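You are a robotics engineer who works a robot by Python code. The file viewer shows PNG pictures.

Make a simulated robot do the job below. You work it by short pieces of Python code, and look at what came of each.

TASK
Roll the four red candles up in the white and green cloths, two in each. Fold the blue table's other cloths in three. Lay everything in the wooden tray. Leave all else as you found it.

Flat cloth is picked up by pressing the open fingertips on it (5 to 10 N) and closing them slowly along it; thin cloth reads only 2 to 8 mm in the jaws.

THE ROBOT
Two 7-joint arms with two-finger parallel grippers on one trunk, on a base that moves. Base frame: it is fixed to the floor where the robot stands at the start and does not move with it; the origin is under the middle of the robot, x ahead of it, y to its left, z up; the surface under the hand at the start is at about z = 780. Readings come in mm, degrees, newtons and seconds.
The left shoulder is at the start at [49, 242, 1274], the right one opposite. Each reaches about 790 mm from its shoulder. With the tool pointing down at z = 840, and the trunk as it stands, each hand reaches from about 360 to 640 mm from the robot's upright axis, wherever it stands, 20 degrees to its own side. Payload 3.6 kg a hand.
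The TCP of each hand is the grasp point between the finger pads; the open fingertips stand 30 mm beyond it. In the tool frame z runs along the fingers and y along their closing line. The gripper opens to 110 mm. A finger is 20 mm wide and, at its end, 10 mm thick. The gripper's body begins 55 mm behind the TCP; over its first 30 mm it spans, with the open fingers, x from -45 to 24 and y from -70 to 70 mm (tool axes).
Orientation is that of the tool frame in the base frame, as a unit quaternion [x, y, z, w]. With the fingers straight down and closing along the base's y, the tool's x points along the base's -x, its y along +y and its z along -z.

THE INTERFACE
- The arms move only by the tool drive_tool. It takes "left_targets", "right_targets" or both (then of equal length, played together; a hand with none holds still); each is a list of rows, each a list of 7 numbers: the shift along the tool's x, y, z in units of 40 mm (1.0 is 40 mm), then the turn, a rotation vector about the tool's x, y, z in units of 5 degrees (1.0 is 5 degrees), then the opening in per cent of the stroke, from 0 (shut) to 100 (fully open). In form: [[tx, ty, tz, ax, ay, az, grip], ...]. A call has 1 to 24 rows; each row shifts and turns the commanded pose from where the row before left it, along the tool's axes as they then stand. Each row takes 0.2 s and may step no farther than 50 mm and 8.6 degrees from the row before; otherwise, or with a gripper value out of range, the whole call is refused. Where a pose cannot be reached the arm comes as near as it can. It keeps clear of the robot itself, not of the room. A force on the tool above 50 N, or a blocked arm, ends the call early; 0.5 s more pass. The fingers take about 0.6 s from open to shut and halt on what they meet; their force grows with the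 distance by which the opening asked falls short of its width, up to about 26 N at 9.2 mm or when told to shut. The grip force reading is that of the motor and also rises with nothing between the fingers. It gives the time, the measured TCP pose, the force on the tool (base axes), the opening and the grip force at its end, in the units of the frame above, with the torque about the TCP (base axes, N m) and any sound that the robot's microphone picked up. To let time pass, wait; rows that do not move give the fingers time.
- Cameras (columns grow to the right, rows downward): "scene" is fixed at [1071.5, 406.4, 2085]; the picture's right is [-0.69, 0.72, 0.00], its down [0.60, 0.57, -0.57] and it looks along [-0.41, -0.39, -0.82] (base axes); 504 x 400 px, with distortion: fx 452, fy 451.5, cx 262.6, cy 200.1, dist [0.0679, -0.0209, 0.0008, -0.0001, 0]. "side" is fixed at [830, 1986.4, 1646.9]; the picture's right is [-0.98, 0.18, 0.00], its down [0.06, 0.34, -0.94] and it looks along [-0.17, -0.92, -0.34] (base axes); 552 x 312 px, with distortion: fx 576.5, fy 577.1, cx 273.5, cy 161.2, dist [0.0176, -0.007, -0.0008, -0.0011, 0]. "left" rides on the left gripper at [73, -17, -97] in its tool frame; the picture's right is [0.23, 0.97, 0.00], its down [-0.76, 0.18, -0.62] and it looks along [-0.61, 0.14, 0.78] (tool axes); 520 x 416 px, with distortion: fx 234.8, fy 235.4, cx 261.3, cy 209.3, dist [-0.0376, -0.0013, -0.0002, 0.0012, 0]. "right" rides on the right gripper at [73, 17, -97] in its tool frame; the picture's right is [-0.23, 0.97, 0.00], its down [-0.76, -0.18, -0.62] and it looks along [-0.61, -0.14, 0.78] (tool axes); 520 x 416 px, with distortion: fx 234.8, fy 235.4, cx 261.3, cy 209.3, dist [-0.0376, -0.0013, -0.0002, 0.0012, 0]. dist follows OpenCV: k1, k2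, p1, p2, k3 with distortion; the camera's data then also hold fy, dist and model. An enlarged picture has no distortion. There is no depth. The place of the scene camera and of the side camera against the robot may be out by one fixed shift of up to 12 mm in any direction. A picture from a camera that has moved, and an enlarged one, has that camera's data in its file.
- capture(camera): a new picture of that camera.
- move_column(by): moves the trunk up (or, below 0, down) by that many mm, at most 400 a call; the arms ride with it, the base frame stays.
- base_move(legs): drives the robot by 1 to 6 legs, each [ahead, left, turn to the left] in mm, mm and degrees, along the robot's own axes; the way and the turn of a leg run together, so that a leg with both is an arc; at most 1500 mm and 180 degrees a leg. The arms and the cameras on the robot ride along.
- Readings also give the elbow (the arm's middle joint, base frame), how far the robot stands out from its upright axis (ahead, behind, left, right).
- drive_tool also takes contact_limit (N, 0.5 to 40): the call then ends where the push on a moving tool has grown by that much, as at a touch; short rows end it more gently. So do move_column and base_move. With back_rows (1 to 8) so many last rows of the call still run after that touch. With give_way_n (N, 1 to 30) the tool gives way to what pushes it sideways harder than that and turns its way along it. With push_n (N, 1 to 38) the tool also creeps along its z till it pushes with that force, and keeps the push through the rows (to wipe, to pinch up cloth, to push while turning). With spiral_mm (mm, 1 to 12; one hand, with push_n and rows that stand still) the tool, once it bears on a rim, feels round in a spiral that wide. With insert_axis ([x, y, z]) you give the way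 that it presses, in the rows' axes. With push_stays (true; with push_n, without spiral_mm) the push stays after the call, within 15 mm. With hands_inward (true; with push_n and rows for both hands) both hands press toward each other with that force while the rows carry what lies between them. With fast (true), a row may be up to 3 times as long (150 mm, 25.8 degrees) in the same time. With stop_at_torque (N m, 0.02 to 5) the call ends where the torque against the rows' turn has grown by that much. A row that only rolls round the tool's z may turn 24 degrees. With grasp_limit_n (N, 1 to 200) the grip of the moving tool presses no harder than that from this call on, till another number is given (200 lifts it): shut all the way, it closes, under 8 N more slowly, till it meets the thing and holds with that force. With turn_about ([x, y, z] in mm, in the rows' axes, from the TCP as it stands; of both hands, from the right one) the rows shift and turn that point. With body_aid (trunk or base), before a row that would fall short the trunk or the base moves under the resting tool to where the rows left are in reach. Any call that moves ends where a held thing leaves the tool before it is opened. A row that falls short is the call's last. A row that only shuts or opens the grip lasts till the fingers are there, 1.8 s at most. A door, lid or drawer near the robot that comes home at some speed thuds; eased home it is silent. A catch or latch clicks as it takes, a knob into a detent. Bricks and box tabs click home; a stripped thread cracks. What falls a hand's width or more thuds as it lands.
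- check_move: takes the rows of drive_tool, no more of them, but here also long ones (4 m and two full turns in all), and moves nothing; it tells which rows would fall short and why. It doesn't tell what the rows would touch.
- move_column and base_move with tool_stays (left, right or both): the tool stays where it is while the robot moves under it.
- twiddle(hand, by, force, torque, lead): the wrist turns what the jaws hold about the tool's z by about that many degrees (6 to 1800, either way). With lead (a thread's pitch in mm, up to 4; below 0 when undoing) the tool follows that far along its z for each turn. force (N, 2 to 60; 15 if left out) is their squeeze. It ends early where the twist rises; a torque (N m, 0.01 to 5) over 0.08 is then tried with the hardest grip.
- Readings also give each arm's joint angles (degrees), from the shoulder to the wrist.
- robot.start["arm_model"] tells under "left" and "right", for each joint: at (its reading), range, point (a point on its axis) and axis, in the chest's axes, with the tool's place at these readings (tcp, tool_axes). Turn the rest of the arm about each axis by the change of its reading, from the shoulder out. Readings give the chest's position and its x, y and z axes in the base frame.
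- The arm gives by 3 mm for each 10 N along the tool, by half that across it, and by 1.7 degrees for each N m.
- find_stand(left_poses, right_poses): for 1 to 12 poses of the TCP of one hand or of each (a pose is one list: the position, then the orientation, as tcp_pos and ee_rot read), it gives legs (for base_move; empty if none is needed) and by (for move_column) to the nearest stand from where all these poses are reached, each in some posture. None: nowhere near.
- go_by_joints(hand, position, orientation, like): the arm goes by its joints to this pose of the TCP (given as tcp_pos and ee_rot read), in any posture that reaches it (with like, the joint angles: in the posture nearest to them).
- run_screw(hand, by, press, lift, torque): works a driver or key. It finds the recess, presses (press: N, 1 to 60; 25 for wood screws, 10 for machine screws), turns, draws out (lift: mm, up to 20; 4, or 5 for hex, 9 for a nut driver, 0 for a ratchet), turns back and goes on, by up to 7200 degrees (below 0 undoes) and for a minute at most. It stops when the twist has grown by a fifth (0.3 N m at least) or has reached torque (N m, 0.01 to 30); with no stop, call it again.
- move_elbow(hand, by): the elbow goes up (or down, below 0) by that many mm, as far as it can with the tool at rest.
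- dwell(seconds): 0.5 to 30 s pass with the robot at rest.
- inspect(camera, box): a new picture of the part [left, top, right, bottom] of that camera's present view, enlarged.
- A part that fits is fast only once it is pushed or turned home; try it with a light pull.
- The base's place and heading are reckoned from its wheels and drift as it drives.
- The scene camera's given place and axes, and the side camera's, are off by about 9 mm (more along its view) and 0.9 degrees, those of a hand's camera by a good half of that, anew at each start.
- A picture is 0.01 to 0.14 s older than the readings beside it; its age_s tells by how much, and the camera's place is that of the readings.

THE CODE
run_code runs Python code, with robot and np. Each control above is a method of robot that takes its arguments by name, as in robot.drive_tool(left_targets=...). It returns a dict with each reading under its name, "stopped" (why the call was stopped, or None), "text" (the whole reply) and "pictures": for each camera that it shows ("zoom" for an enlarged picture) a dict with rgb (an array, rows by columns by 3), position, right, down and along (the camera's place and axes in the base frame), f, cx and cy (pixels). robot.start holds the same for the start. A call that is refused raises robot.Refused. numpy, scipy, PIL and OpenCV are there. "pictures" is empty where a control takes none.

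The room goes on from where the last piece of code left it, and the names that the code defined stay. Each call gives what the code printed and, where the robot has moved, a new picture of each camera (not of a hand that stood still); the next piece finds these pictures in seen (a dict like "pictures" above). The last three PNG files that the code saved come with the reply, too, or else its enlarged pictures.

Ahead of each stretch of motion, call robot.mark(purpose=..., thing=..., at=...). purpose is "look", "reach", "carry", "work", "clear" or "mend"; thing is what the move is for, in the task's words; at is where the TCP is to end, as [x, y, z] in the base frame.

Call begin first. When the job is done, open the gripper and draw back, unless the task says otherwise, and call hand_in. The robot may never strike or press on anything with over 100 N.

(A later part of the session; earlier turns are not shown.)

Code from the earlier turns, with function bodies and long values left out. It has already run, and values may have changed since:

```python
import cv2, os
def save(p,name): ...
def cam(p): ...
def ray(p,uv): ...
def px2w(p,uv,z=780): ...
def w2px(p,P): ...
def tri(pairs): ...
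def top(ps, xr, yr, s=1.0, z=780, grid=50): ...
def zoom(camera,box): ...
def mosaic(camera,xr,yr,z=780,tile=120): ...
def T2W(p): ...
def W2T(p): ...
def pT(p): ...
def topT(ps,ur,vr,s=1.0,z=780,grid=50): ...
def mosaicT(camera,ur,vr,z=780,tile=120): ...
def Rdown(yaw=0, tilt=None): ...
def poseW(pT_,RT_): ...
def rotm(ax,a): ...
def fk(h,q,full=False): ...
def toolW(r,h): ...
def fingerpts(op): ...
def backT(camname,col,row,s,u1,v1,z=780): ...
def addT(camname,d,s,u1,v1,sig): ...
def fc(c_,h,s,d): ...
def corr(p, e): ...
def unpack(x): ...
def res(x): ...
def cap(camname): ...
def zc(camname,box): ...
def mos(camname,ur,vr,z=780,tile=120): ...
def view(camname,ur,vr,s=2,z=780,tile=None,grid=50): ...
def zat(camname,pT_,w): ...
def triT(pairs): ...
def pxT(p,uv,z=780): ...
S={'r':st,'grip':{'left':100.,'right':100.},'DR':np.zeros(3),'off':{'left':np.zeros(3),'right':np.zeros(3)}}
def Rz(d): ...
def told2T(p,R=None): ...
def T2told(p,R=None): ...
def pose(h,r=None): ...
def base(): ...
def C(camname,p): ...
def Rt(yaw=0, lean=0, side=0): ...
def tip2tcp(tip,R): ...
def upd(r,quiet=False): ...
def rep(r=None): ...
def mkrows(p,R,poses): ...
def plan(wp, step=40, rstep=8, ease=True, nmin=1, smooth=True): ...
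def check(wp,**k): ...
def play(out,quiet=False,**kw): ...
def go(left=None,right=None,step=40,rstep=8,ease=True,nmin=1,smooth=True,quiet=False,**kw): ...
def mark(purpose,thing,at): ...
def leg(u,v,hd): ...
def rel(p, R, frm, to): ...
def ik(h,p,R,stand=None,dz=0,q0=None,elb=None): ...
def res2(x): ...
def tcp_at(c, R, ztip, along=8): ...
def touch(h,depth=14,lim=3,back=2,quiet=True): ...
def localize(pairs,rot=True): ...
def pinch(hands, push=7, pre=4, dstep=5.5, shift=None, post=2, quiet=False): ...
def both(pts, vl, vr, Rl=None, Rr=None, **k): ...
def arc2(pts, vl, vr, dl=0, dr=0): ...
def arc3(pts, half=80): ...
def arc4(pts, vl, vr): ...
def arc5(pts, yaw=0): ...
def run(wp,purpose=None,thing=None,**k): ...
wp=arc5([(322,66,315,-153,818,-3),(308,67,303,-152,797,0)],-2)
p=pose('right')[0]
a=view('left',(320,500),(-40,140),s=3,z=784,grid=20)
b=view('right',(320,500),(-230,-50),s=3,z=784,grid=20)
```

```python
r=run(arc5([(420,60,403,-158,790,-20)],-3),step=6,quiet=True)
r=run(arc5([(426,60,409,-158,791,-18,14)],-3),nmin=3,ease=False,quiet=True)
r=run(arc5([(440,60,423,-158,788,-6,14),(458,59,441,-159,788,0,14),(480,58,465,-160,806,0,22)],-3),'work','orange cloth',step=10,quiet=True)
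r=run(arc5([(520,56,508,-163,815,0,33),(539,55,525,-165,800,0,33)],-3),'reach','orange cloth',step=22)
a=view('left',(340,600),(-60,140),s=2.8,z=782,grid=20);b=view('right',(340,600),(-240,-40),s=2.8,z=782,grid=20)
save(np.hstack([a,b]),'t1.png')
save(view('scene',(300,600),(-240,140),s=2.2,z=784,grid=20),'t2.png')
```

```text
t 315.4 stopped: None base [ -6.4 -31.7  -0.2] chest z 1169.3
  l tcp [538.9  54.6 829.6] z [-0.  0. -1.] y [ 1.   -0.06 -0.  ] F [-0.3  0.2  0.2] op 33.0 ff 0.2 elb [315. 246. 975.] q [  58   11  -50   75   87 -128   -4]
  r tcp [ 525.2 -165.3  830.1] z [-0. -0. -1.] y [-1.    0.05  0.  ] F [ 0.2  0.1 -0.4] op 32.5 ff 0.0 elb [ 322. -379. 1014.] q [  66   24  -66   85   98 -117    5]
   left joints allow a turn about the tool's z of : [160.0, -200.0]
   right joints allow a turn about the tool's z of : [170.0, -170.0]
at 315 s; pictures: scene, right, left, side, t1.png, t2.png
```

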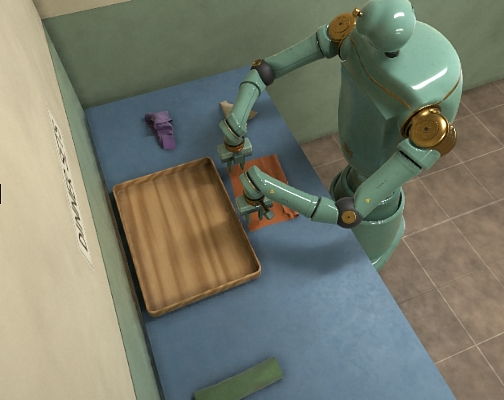

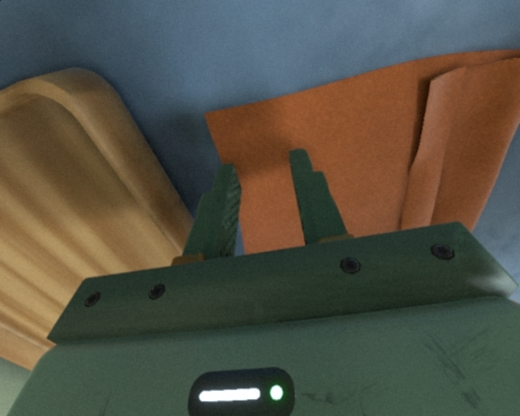

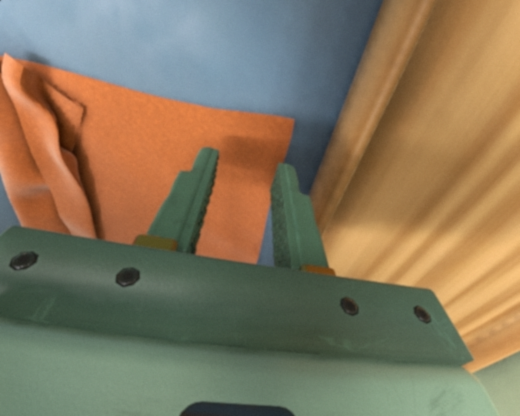

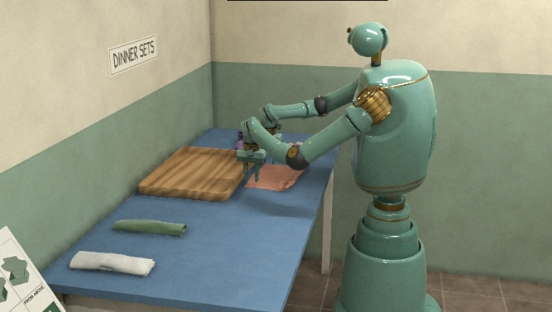

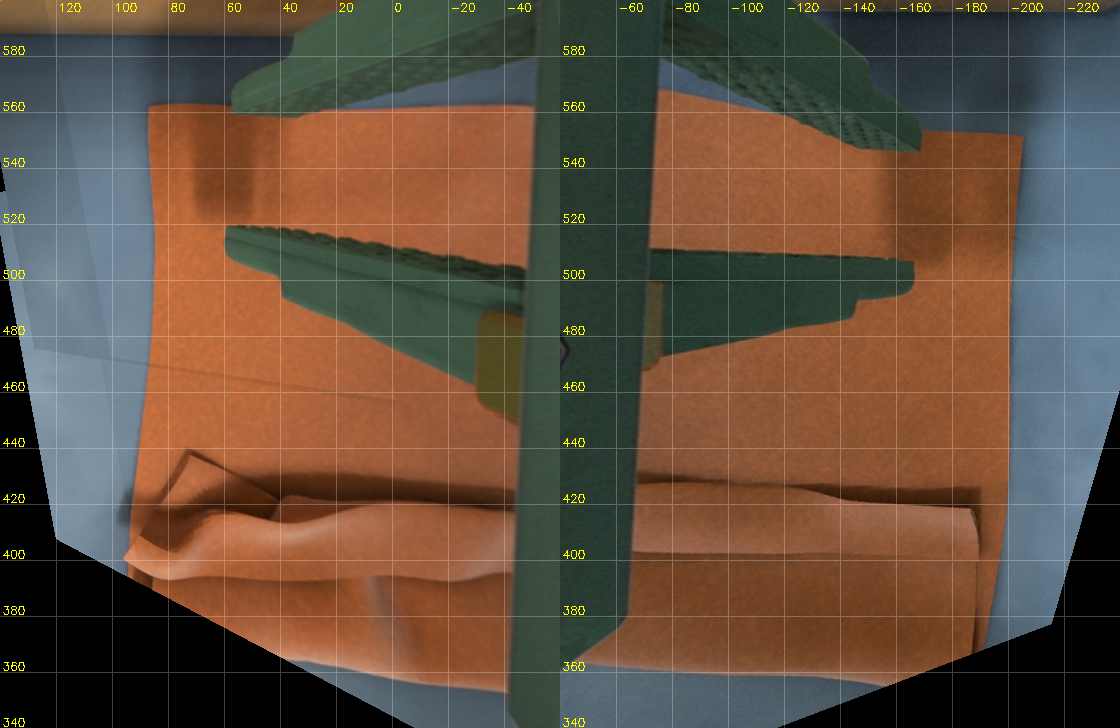

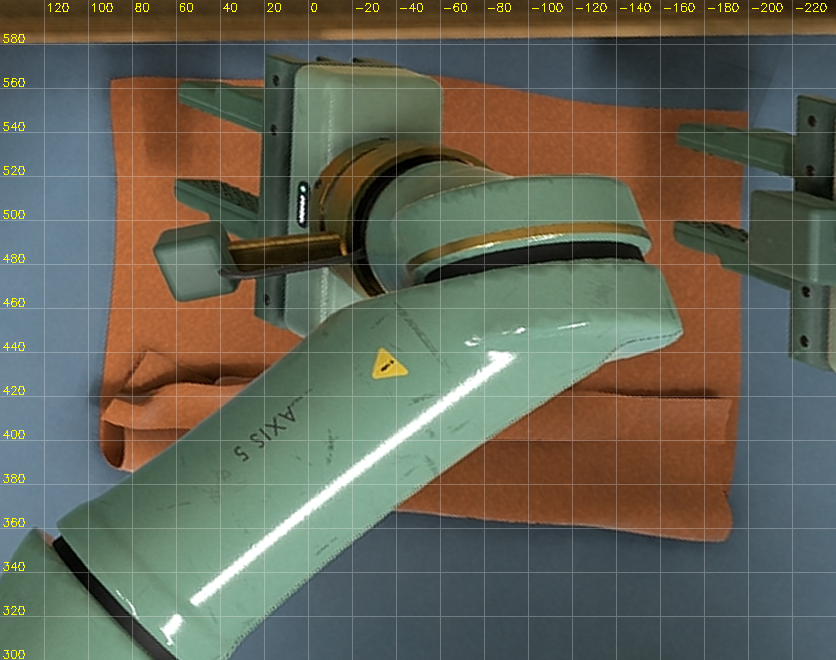

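```python
Ms=mos('scene',(560,970),(-280,280),800,110);Md=mos('side',(560,970),(-280,280),800,100)
save(topT(Ms,(560,970),(-280,280),2,818,20),'t1.png')
save(topT(Md,(560,970),(-280,280),2,818,20),'t2.png')
# floor height from the wood grain: scene against side
def prof(ps,z):
    im=topT(ps,(680,900),(-100,100),2,z,0).astype(float).mean(2);pr=im.mean(1);pr=pr-cv2.GaussianBlur(pr[:,None],(0,0),25)[:,0];return pr/np.linalg.norm(pr)
print([(z,round(float(prof(Ms,z)@prof(Md,z)),2)) for z in range(778,804,2)])
save(zat('side',[610,240,800],60),'t3.png')
```

```text
[(778, 0.59), (780, 0.81), (782, 0.95), (784, 1.0), (786, 0.91), (788, 0.75), (790, 0.51), (792, 0.2), (794, -0.1), (796, -0.35), (798, -0.53), (800, -0.64), (802, -0.67)]
at 315 s; pictures: t1.png, t2.png, t3.png
```

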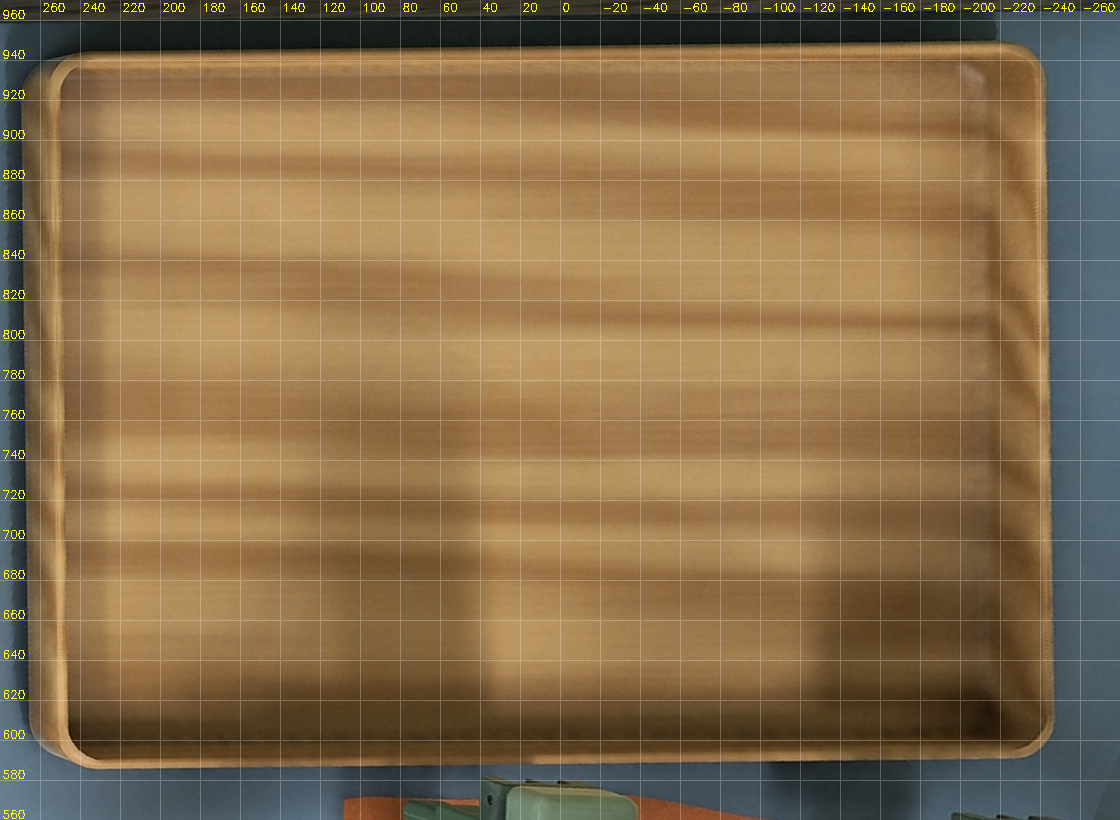

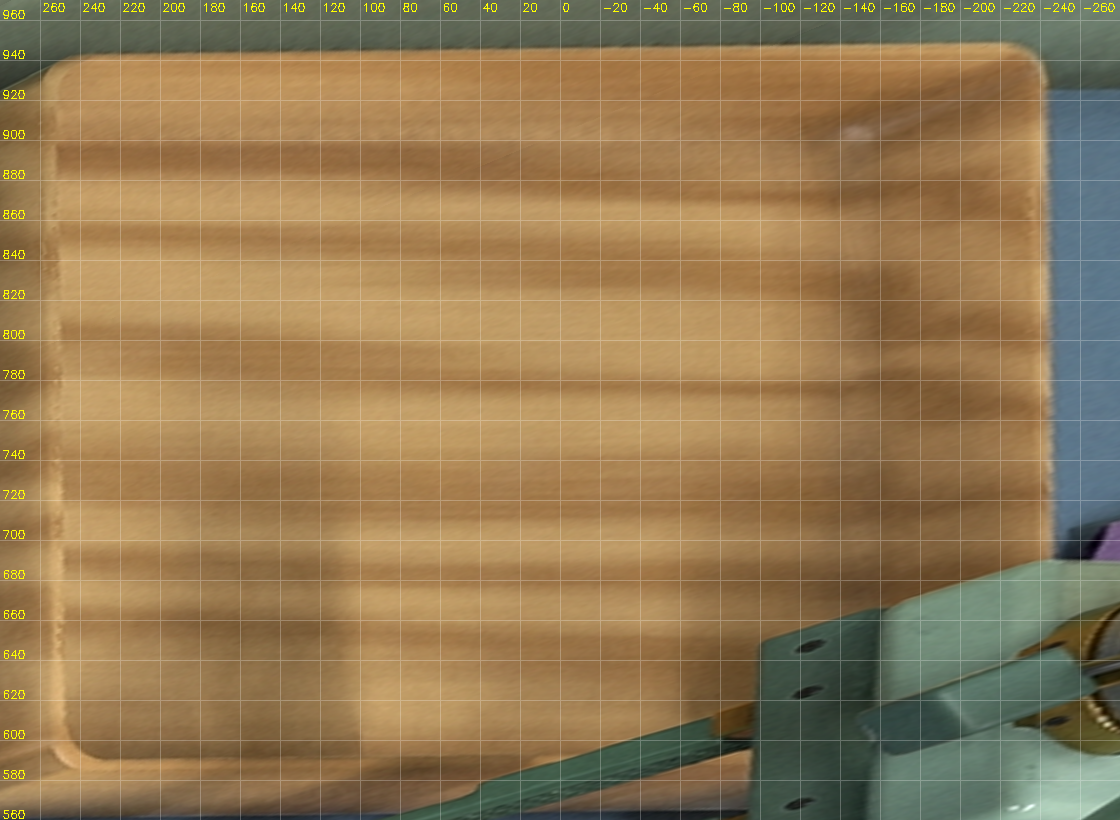

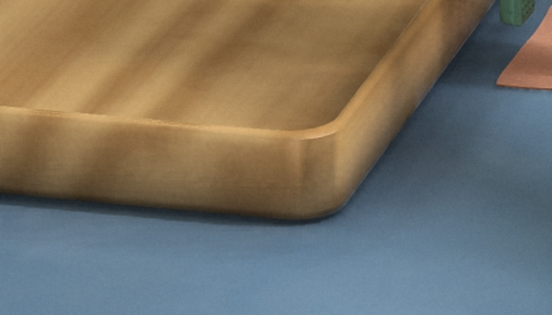

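```python
import inspect as _i
rep()
print({k:v for k,v in S.items() if k!='r'})
p=cap('scene'); save(p['rgb'],'t1.png')
save(view('scene',(230,980),(-700,600),1.0,781,100),'t2.png')
```

```text
t 315.4 stopped: None base [ -6.4 -31.7  -0.2] chest z 1169.3
  l tcp [538.9  54.6 829.6] z [-0.  0. -1.] y [ 1.   -0.06 -0.  ] F [-0.3  0.2  0.2] op 33.0 ff 0.2 elb [315. 246. 975.] q [  58   11  -50   75   87 -128   -4]
  r tcp [ 525.2 -165.3  830.1] z [-0. -0. -1.] y [-1.    0.05  0.  ] F [ 0.2  0.1 -0.4] op 32.5 ff 0.0 elb [ 322. -379. 1014.] q [  66   24  -66   85   98 -117    5]
   left joints allow a turn about the tool's z of : [160.0, -200.0]
   right joints allow a turn about the tool's z of : [170.0, -170.0]
{'grip': {'left': 29.999999999999996, 'right': 29.999999999999996}, 'DR': array([-14.71,   6.14,   1.45]), 'off': {'left': array([ 4.5, -7. ,  6.7]), 'right': array([ 9. ,  0. , -2.9])}}
at 315 s; pictures: t1.png, t2.png
```

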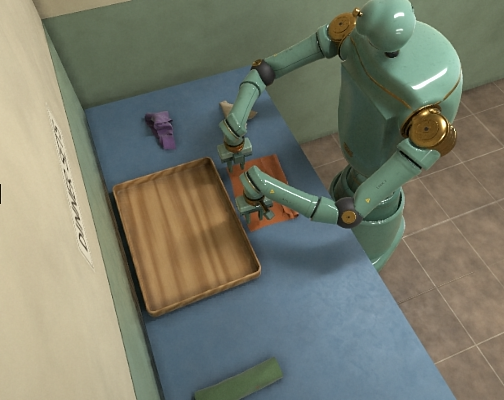

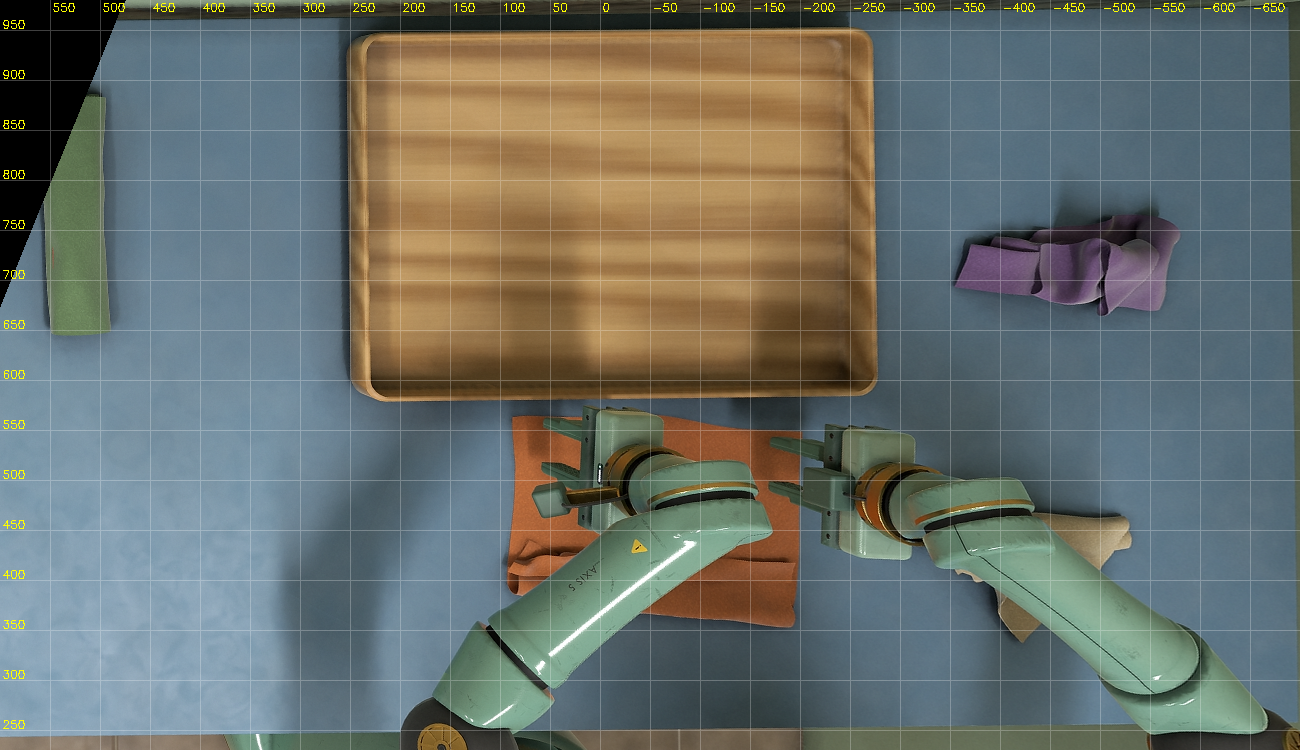

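```python
pl=cap('left');pr=cap('right')
save(np.hstack([pl['rgb'],pr['rgb']]),'t1.png')
save(topT([pl],(300,640),(-260,160),2,781,50),'t2.png')
save(topT([pr],(300,640),(-260,160),2,781,50),'t3.png')
```

```text
at 315 s; pictures: t1.png, t2.png, t3.png
```

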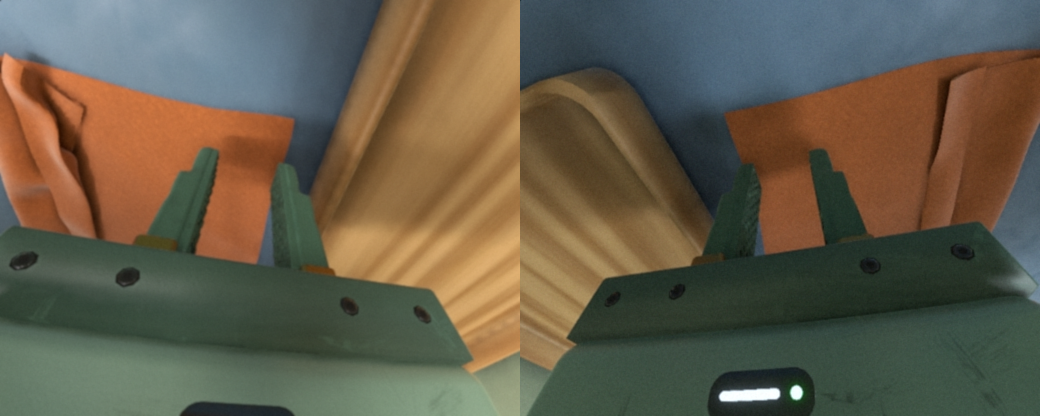

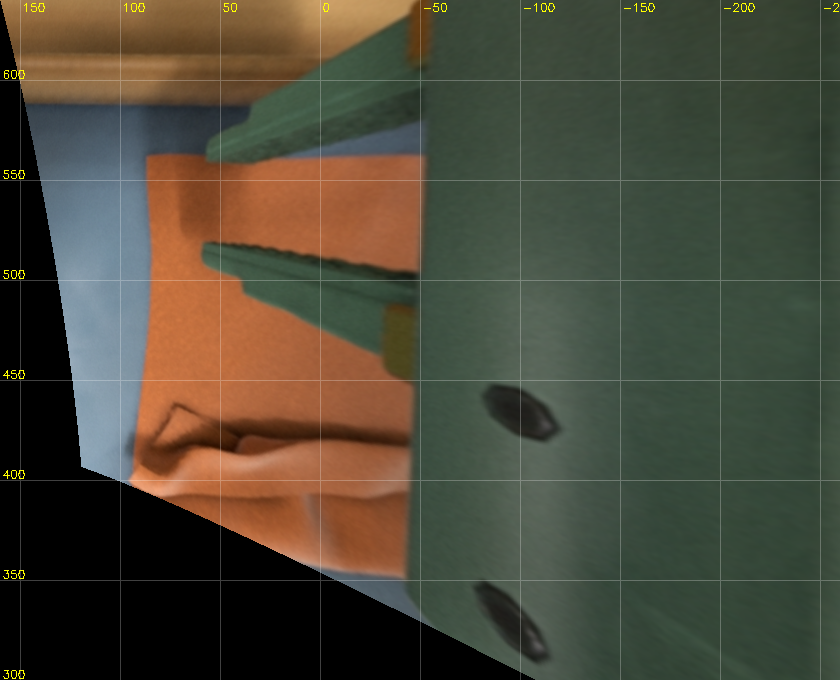

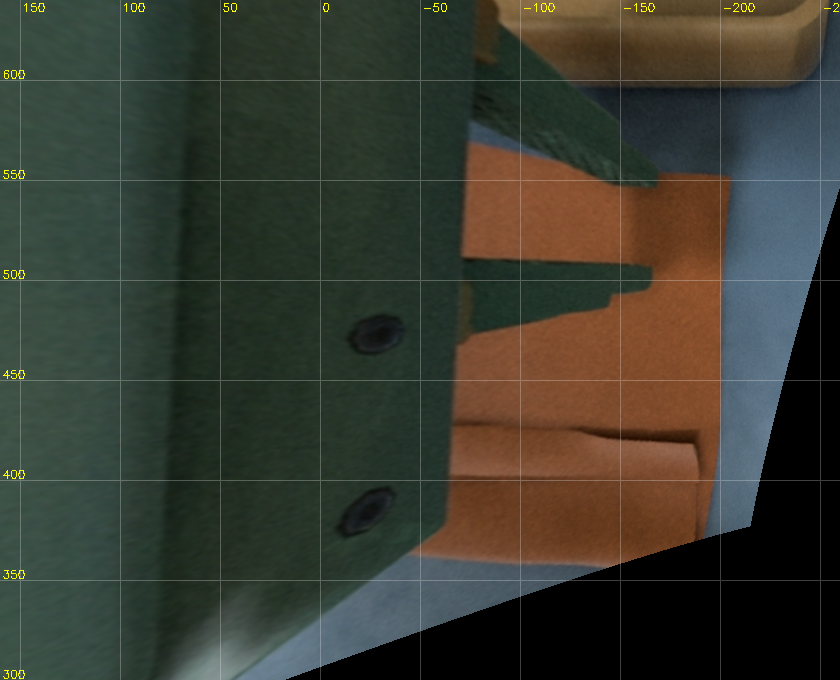

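```python
def ikp(wp,stand,dz=0):
    for h in wp:
        q=None
        for p,R,o in wp[h]:
            q,e,el=ik(h,p,R,stand,dz,q0=q);print(h[0],np.round(p),q,e,el)
ikp(arc5([(467,60,456,-171,786,0),(467,60,456,-171,900,0),(467,60,456,-171,1035,0)],-3),None)
print()
ikp(arc5([(548,10,537,-221,1035,0),(705,33,705,-198,1000,0),(705,33,705,-198,965,0),(620,33,620,-198,868,0),(700,33,700,-198,795,0),(700,33,700,-198,795,-10),(725,33,725,-198,795,0)],0),(75,-82,0))
```

```text
l [467.  60. 816.] [  52.   18.  -55.   93.   93. -132.   11.] 0.0 [288. 282. 954.]
l [467.  60. 930.] [  73.   23.  -64.  101.  120. -137.   28.] 0.0 [ 340.  309. 1044.]
l [ 467.   60. 1065.] [  97.   25.  -70.   99.  144. -140.   35.] 0.0 [ 365.  314. 1162.]
r [ 456. -171.  816.] [  61.   31.  -69.  100.   97. -116.   13.] 0.0 [ 295. -411.  999.]
r [ 456. -171.  930.] [  79.   34.  -73.  107.  119. -124.   25.] 0.0 [ 327. -427. 1078.]
r [ 456. -171. 1065.] [ 102.   34.  -77.  105.  143. -130.   32.] 0.0 [ 341. -427. 1184.]

l [ 548.   10. 1065.] [ 100.   25.  -75.   99.  142. -133.   33.] 0.0 [ 443.  269. 1178.]
l [ 705.   33. 1030.] [  98.    9.  -71.   48.  122. -128.   -7.] 0.0 [ 462.  181. 1166.]
l [705.  33. 995.] [  94.    9.  -72.   49.  117. -124.   -9.] 0.0 [ 461.  184. 1145.]
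l [620.  33. 898.] [  81.   23.  -76.   81.  110. -115.    4.] 0.0 [ 435.  255. 1077.]
l [700.  33. 825.] [ 80.   6. -77.  39.  99. -98. -27.] 0.0 [ 447.  163. 1067.]
l [705.  33. 825.] [  83.   -7.  -78.   11.  107. -101.  -41.] 12.6 [ 446.   96. 1088.]
l [725.  33. 825.] [ 84.  -7. -87.  11. 109. -90. -45.] 3.7 [ 446.   95. 1088.]
r [ 537. -221. 1065.] [ 103.   35.  -79.  106.  143. -128.   28.] 0.0 [ 422. -479. 1191.]
r [ 705. -198. 1030.] [ 100.   10.  -77.   49.  125. -125.   -8.] 0.0 [ 463. -350. 1174.]
r [ 705. -198.  995.] [  96.   11.  -77.   50.  120. -120.  -11.] 0.0 [ 463. -353. 1154.]
r [ 620. -198.  898.] [  84.   24.  -81.   82.  111. -110.    3.] 0.0 [ 439. -424. 1092.]
r [ 700. -198.  825.] [ 81.   7. -81.  41. 102. -97. -27.] 0.0 [ 449. -332. 1071.]
r [ 705. -198.  825.] [  84.   -6.  -84.   11.  113. -100.  -42.] 11.6 [ 448. -260. 1088.]
r [ 725. -198.  825.] [ 85.  -6. -93.  11. 115. -89. -45.] 2.6 [ 447. -259. 1088.]
at 315 s; pictures: none, as the robot has not moved
```

```python
run(arc5([(468,60,458,-173,787,0,33)],-3),'reach','orange cloth',step=30,quiet=True)
mark('work','orange cloth',(463,-56,811))
r=pinch(['left','right'])
```

```text
t 321.2 stopped: None base [ -6.4 -31.7  -0.2] chest z 1169.9
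  l tcp [468.2  59.5 811.5] z [-0.   -0.01 -1.  ] y [ 1.   -0.04 -0.  ] F [-0.6  0.9  5.3] op 1.9 ff 24.5 elb [278. 283. 945.] q [  49   18  -53   93   90 -131    8]
  r tcp [ 457.6 -172.3  810.8] z [ 0.01  0.   -1.  ] y [-1.    0.06 -0.01] F [-0.5  0.7  7.4] op 2.0 ff 11.5 elb [ 291. -416.  999.] q [  60   32  -69  102   96 -115   13]
   left_mean force : [-0.31, 0.91, 6.09]
   right_mean force : [-0.16, 0.37, 6.03]
   left joints allow a turn about the tool's z of : [180.0, -160.0]
   right joints allow a turn about the tool's z of : [160.0, -180.0]
at 321 s; pictures: scene, right, left, side
```

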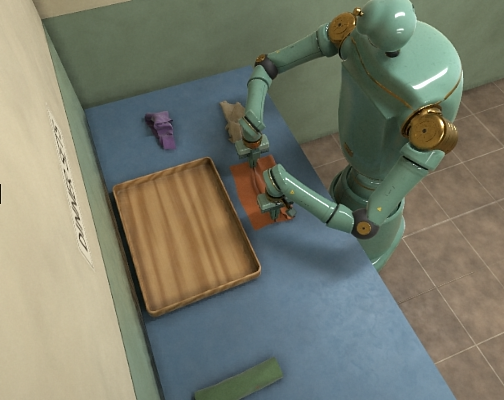

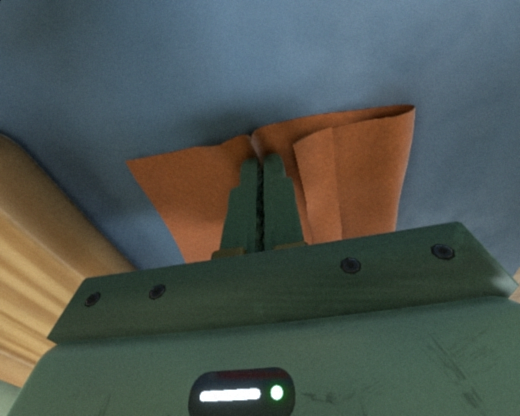

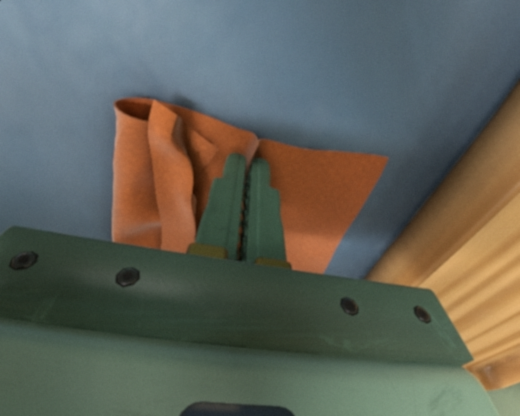

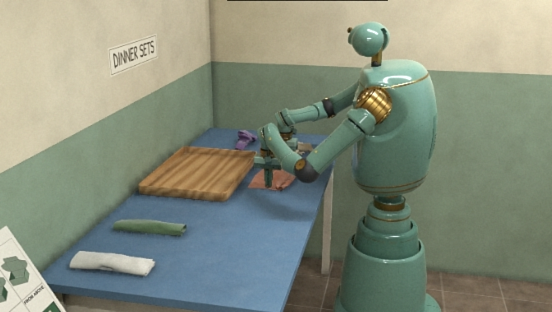

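```python
a=arc5([(468,59,458,-171.5,800,0),(470,58.5,462,-171,900,0)],-3);b=arc5([(500,58,500,-171,1035,0)],0)
wp={h:a[h]+b[h] for h in a}
run(wp,'work','orange cloth',step=26)
save(zat('side',(500,-56,930),120)['rgb'],'t1.png');save(zat('scene',(500,-56,930),140)['rgb'],'t2.png')
```

```text
t 324.0 stopped: None base [ -6.4 -31.7  -0.2] chest z 1170.2
  l tcp [ 499.7   58.1 1062.8] z [ 0.    0.01 -1.  ] y [ 1.   -0.01  0.  ] F [-0.   0.1 -0.2] op 1.9 ff 24.3 elb [ 366.  308. 1157.] q [  96   23  -70   93  140 -139   32]
  r tcp [ 501.8 -171.  1061.4] z [-0.   -0.01 -1.  ] y [-1.   -0.01  0.  ] F [ 0.5  0.4 -0.8] op 2.0 ff 10.6 elb [ 350. -408. 1174.] q [  99   31  -74   96  142 -136   26]
   left joints allow a turn about the tool's z of : [220.0, -200.0]
   right joints allow a turn about the tool's z of : [200.0, -220.0]
at 324 s; pictures: scene, right, left, side, t1.png, t2.png
```

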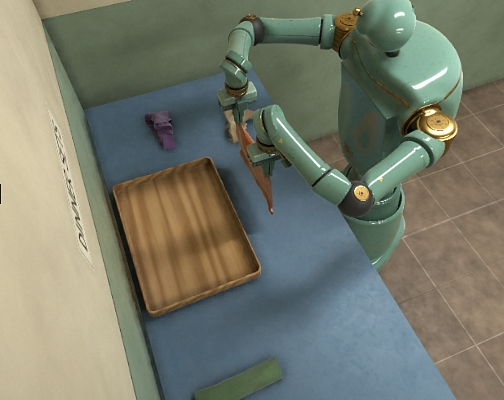

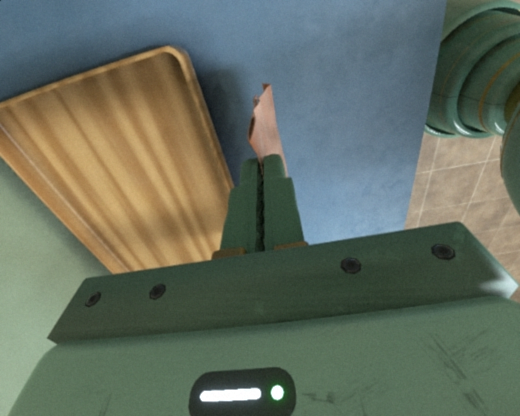

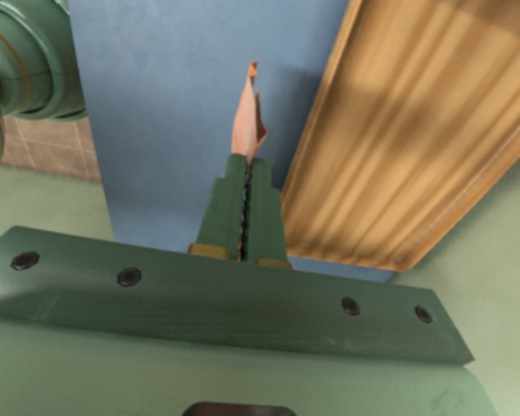

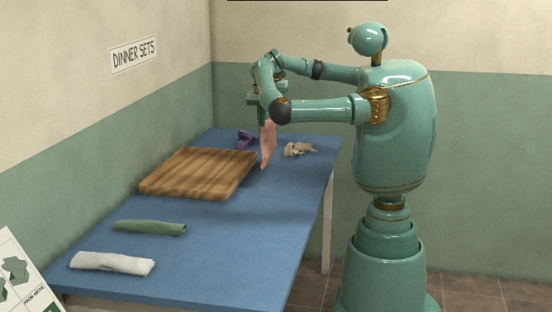

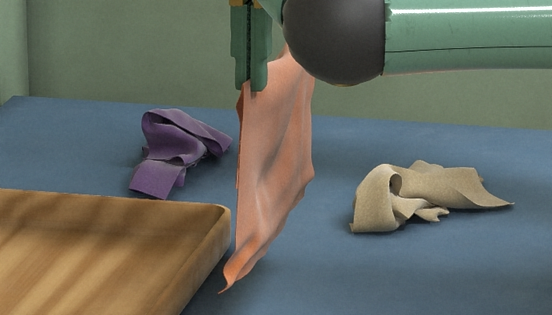

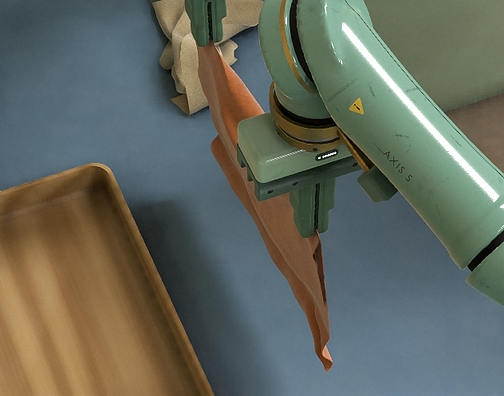

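```python
zs=zat('side',(500,-56,930),120);zn=zat('scene',(500,-56,930),140)
print(triT([(zs,(220,292)),(zn,(329,371))]),triT([(zs,(314,175)),(zn,(212,143))]))
save(zat('side',(500,-56,880),70)['rgb'],'t1.png')
save(zat('scene',(500,-56,880),84)['rgb'],'t2.png')
save(np.hstack([zc('left',(180,30,330,180))['rgb'],zc('right',(190,50,340,200))['rgb']]),'t3.png')
```

```text
(array([501.9, 112.1, 869.7]), [9.5, 9.5]) (array([ 497. , -178.4,  876.7]), [1.9, 1.9])
at 326 s; pictures: t1.png, t2.png, t3.png
```

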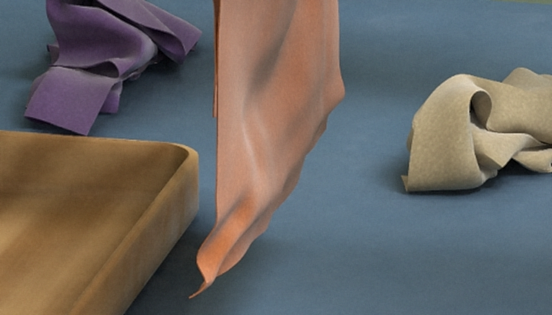

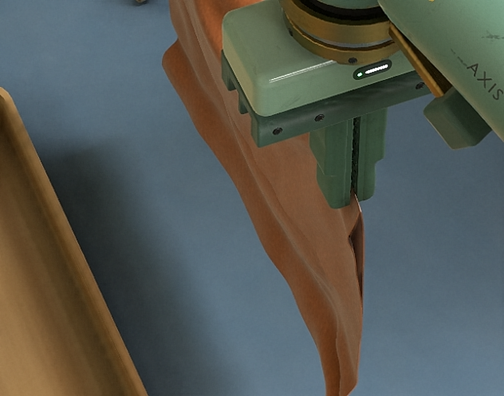

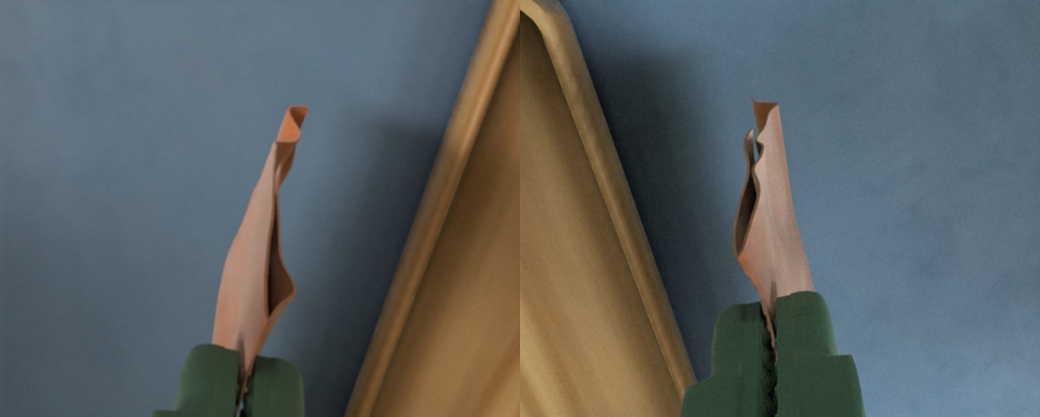

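```python
def rayv(p,uv,axis,val):
    a=pxT(p,uv,780);b=pxT(p,uv,900);a=np.array(a).ravel();b=np.array(b).ravel()
    if len(a)==2: a=np.r_[a,780];b=np.r_[b,900]
    return a+(b-a)*(val-a[axis])/(b[axis]-a[axis])
print(rayv(zs,(220,292),1,85),rayv(zs,(314,175),1,-198),rayv(zn,(329,371),1,85),rayv(zn,(212,143),1,-198))
mark('carry','orange cloth',(582,-221,1062))
upd(robot.base_move(legs=[leg(75,-82,0)]))
pl=cap('left');pr=cap('right')
save(topT([pl],(520,980),(-300,300),1.6,818,50),'t1.png')
save(topT([pr],(520,980),(-300,300),1.6,818,50),'t2.png')
```

```text
[517.88  85.   853.6 ] [ 499.78 -198.    871.31] [483.29  85.   833.22] [ 491.98 -198.    850.72]
t 327.7 stopped: None base [ 70.6 -84.3   0.5] chest z 1170.0
  l tcp [ 583.    10.  1061.8] z [ 0.    0.01 -1.  ] y [ 1. -0.  0.] F [-0.1  0.2 -0.2] op 1.9 ff 24.5 elb [ 448.  259. 1156.] q [  95   23  -70   93  140 -139   31]
  r tcp [ 586.3 -218.7 1061.3] z [-0.01 -0.   -1.  ] y [-1.   -0.01  0.01] F [ 0.2  0.3 -0.5] op 2.0 ff 10.6 elb [ 437. -457. 1174.] q [  99   30  -74   96  142 -136   26]
at 328 s; pictures: scene, right, left, side, t1.png, t2.png
```

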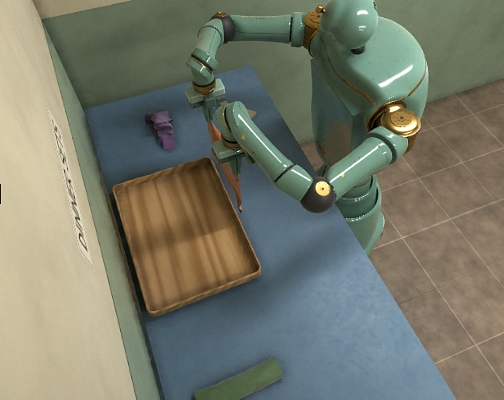

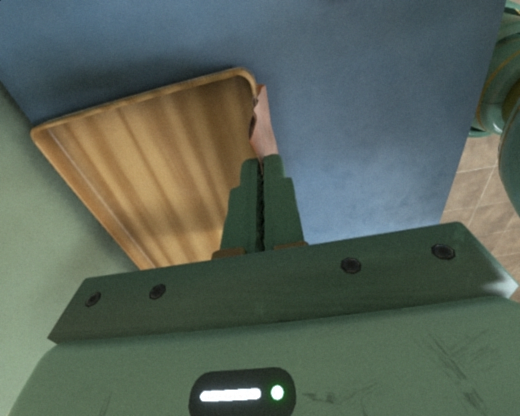

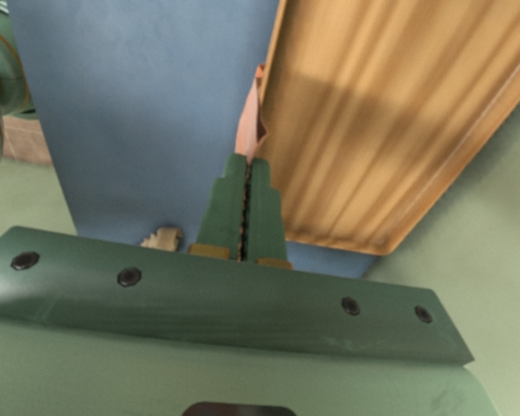

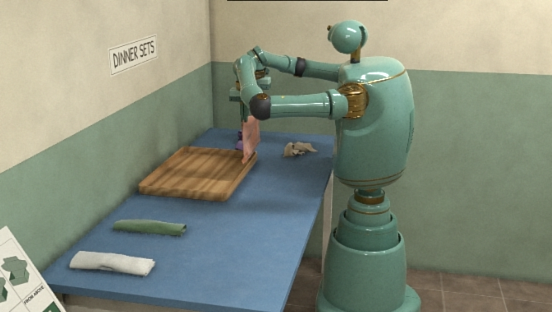

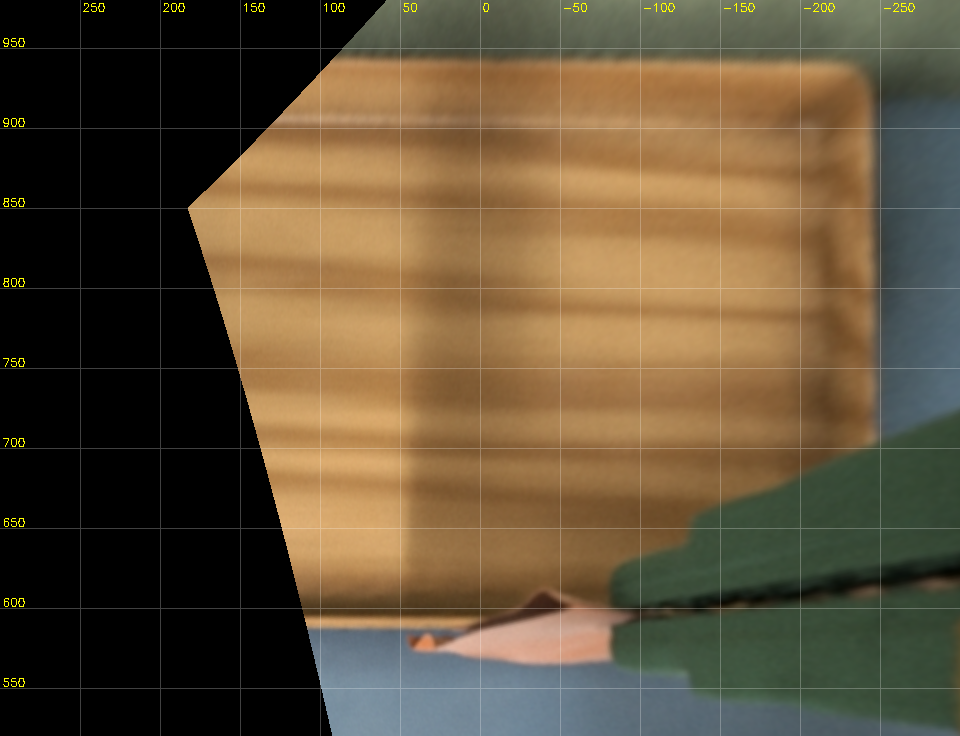

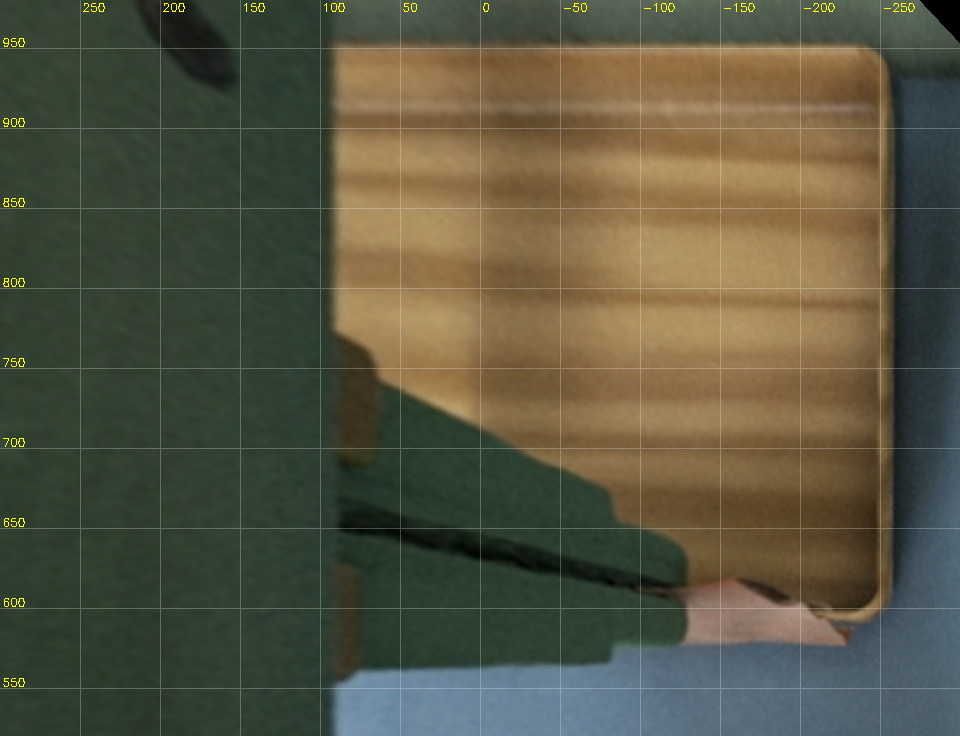

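```python
wp=arc5([(670,22,674,-207.5,1022,0),(712,27,716,-203,985,0),(713,27,717,-203,966,0)],0)
run(wp,'carry','orange cloth',step=26,quiet=True)
wp=arc5([(700,27,704,-203,954,0),(618,27,622,-203,868,0)],0)
run(wp,'work','orange cloth',step=16)
save(zat('side',(665,-80,830),110)['rgb'],'t1.png');save(zat('scene',(665,-80,800),130)['rgb'],'t2.png')
```

```text
t 333.0 stopped: None base [ 70.6 -84.3   0.5] chest z 1169.7
  l tcp [618.   26.5 897.3] z [ 0.  0. -1.] y [ 1. -0.  0.] F [-0.2  0.5 -0.2] op 1.9 ff 25.1 elb [ 423.  250. 1042.] q [  72   21  -65   84  107 -125    8]
  r tcp [ 622.2 -203.3  898.6] z [-0. -0. -1.] y [-1.    0.01  0.  ] F [ 0.3  0.  -0.6] op 2.0 ff 11.2 elb [ 429. -423. 1055.] q [  75   24  -67   85  110 -124    9]
   left joints allow a turn about the tool's z of : [190.0, -170.0]
   right joints allow a turn about the tool's z of : [170.0, -190.0]
at 333 s; pictures: scene, right, left, side, t1.png, t2.png
```

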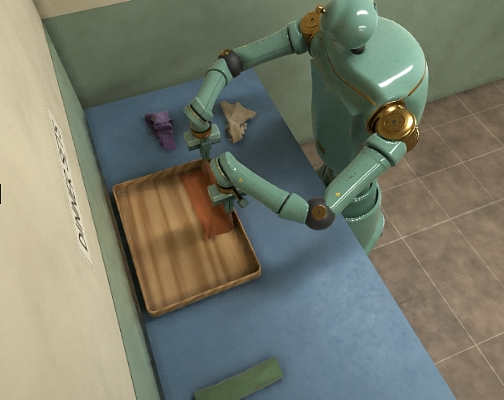

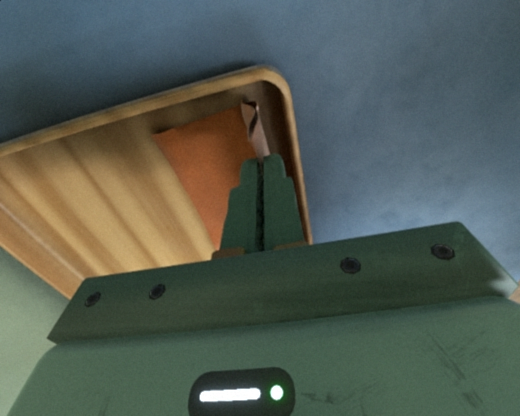

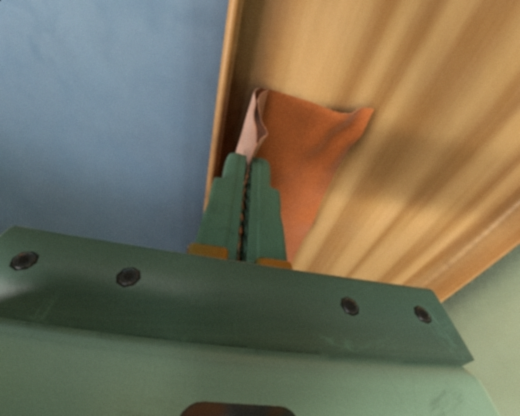

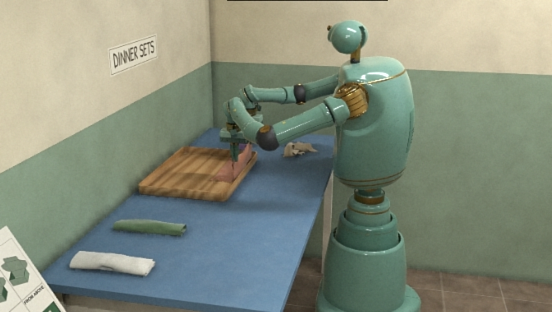

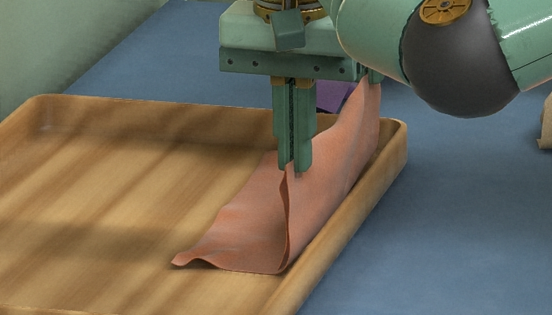

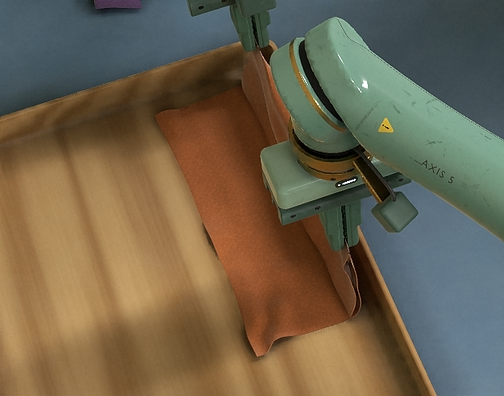

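```python
save(view('left',(580,760),(-100,110),4,785,grid=20),'t1.png')
save(view('right',(580,760),(-280,-70),4,785,grid=20),'t2.png')
save(view('scene',(570,780),(-270,120),3,785,grid=20),'t3.png')
```

```text
at 333 s; pictures: t1.png, t2.png, t3.png
```

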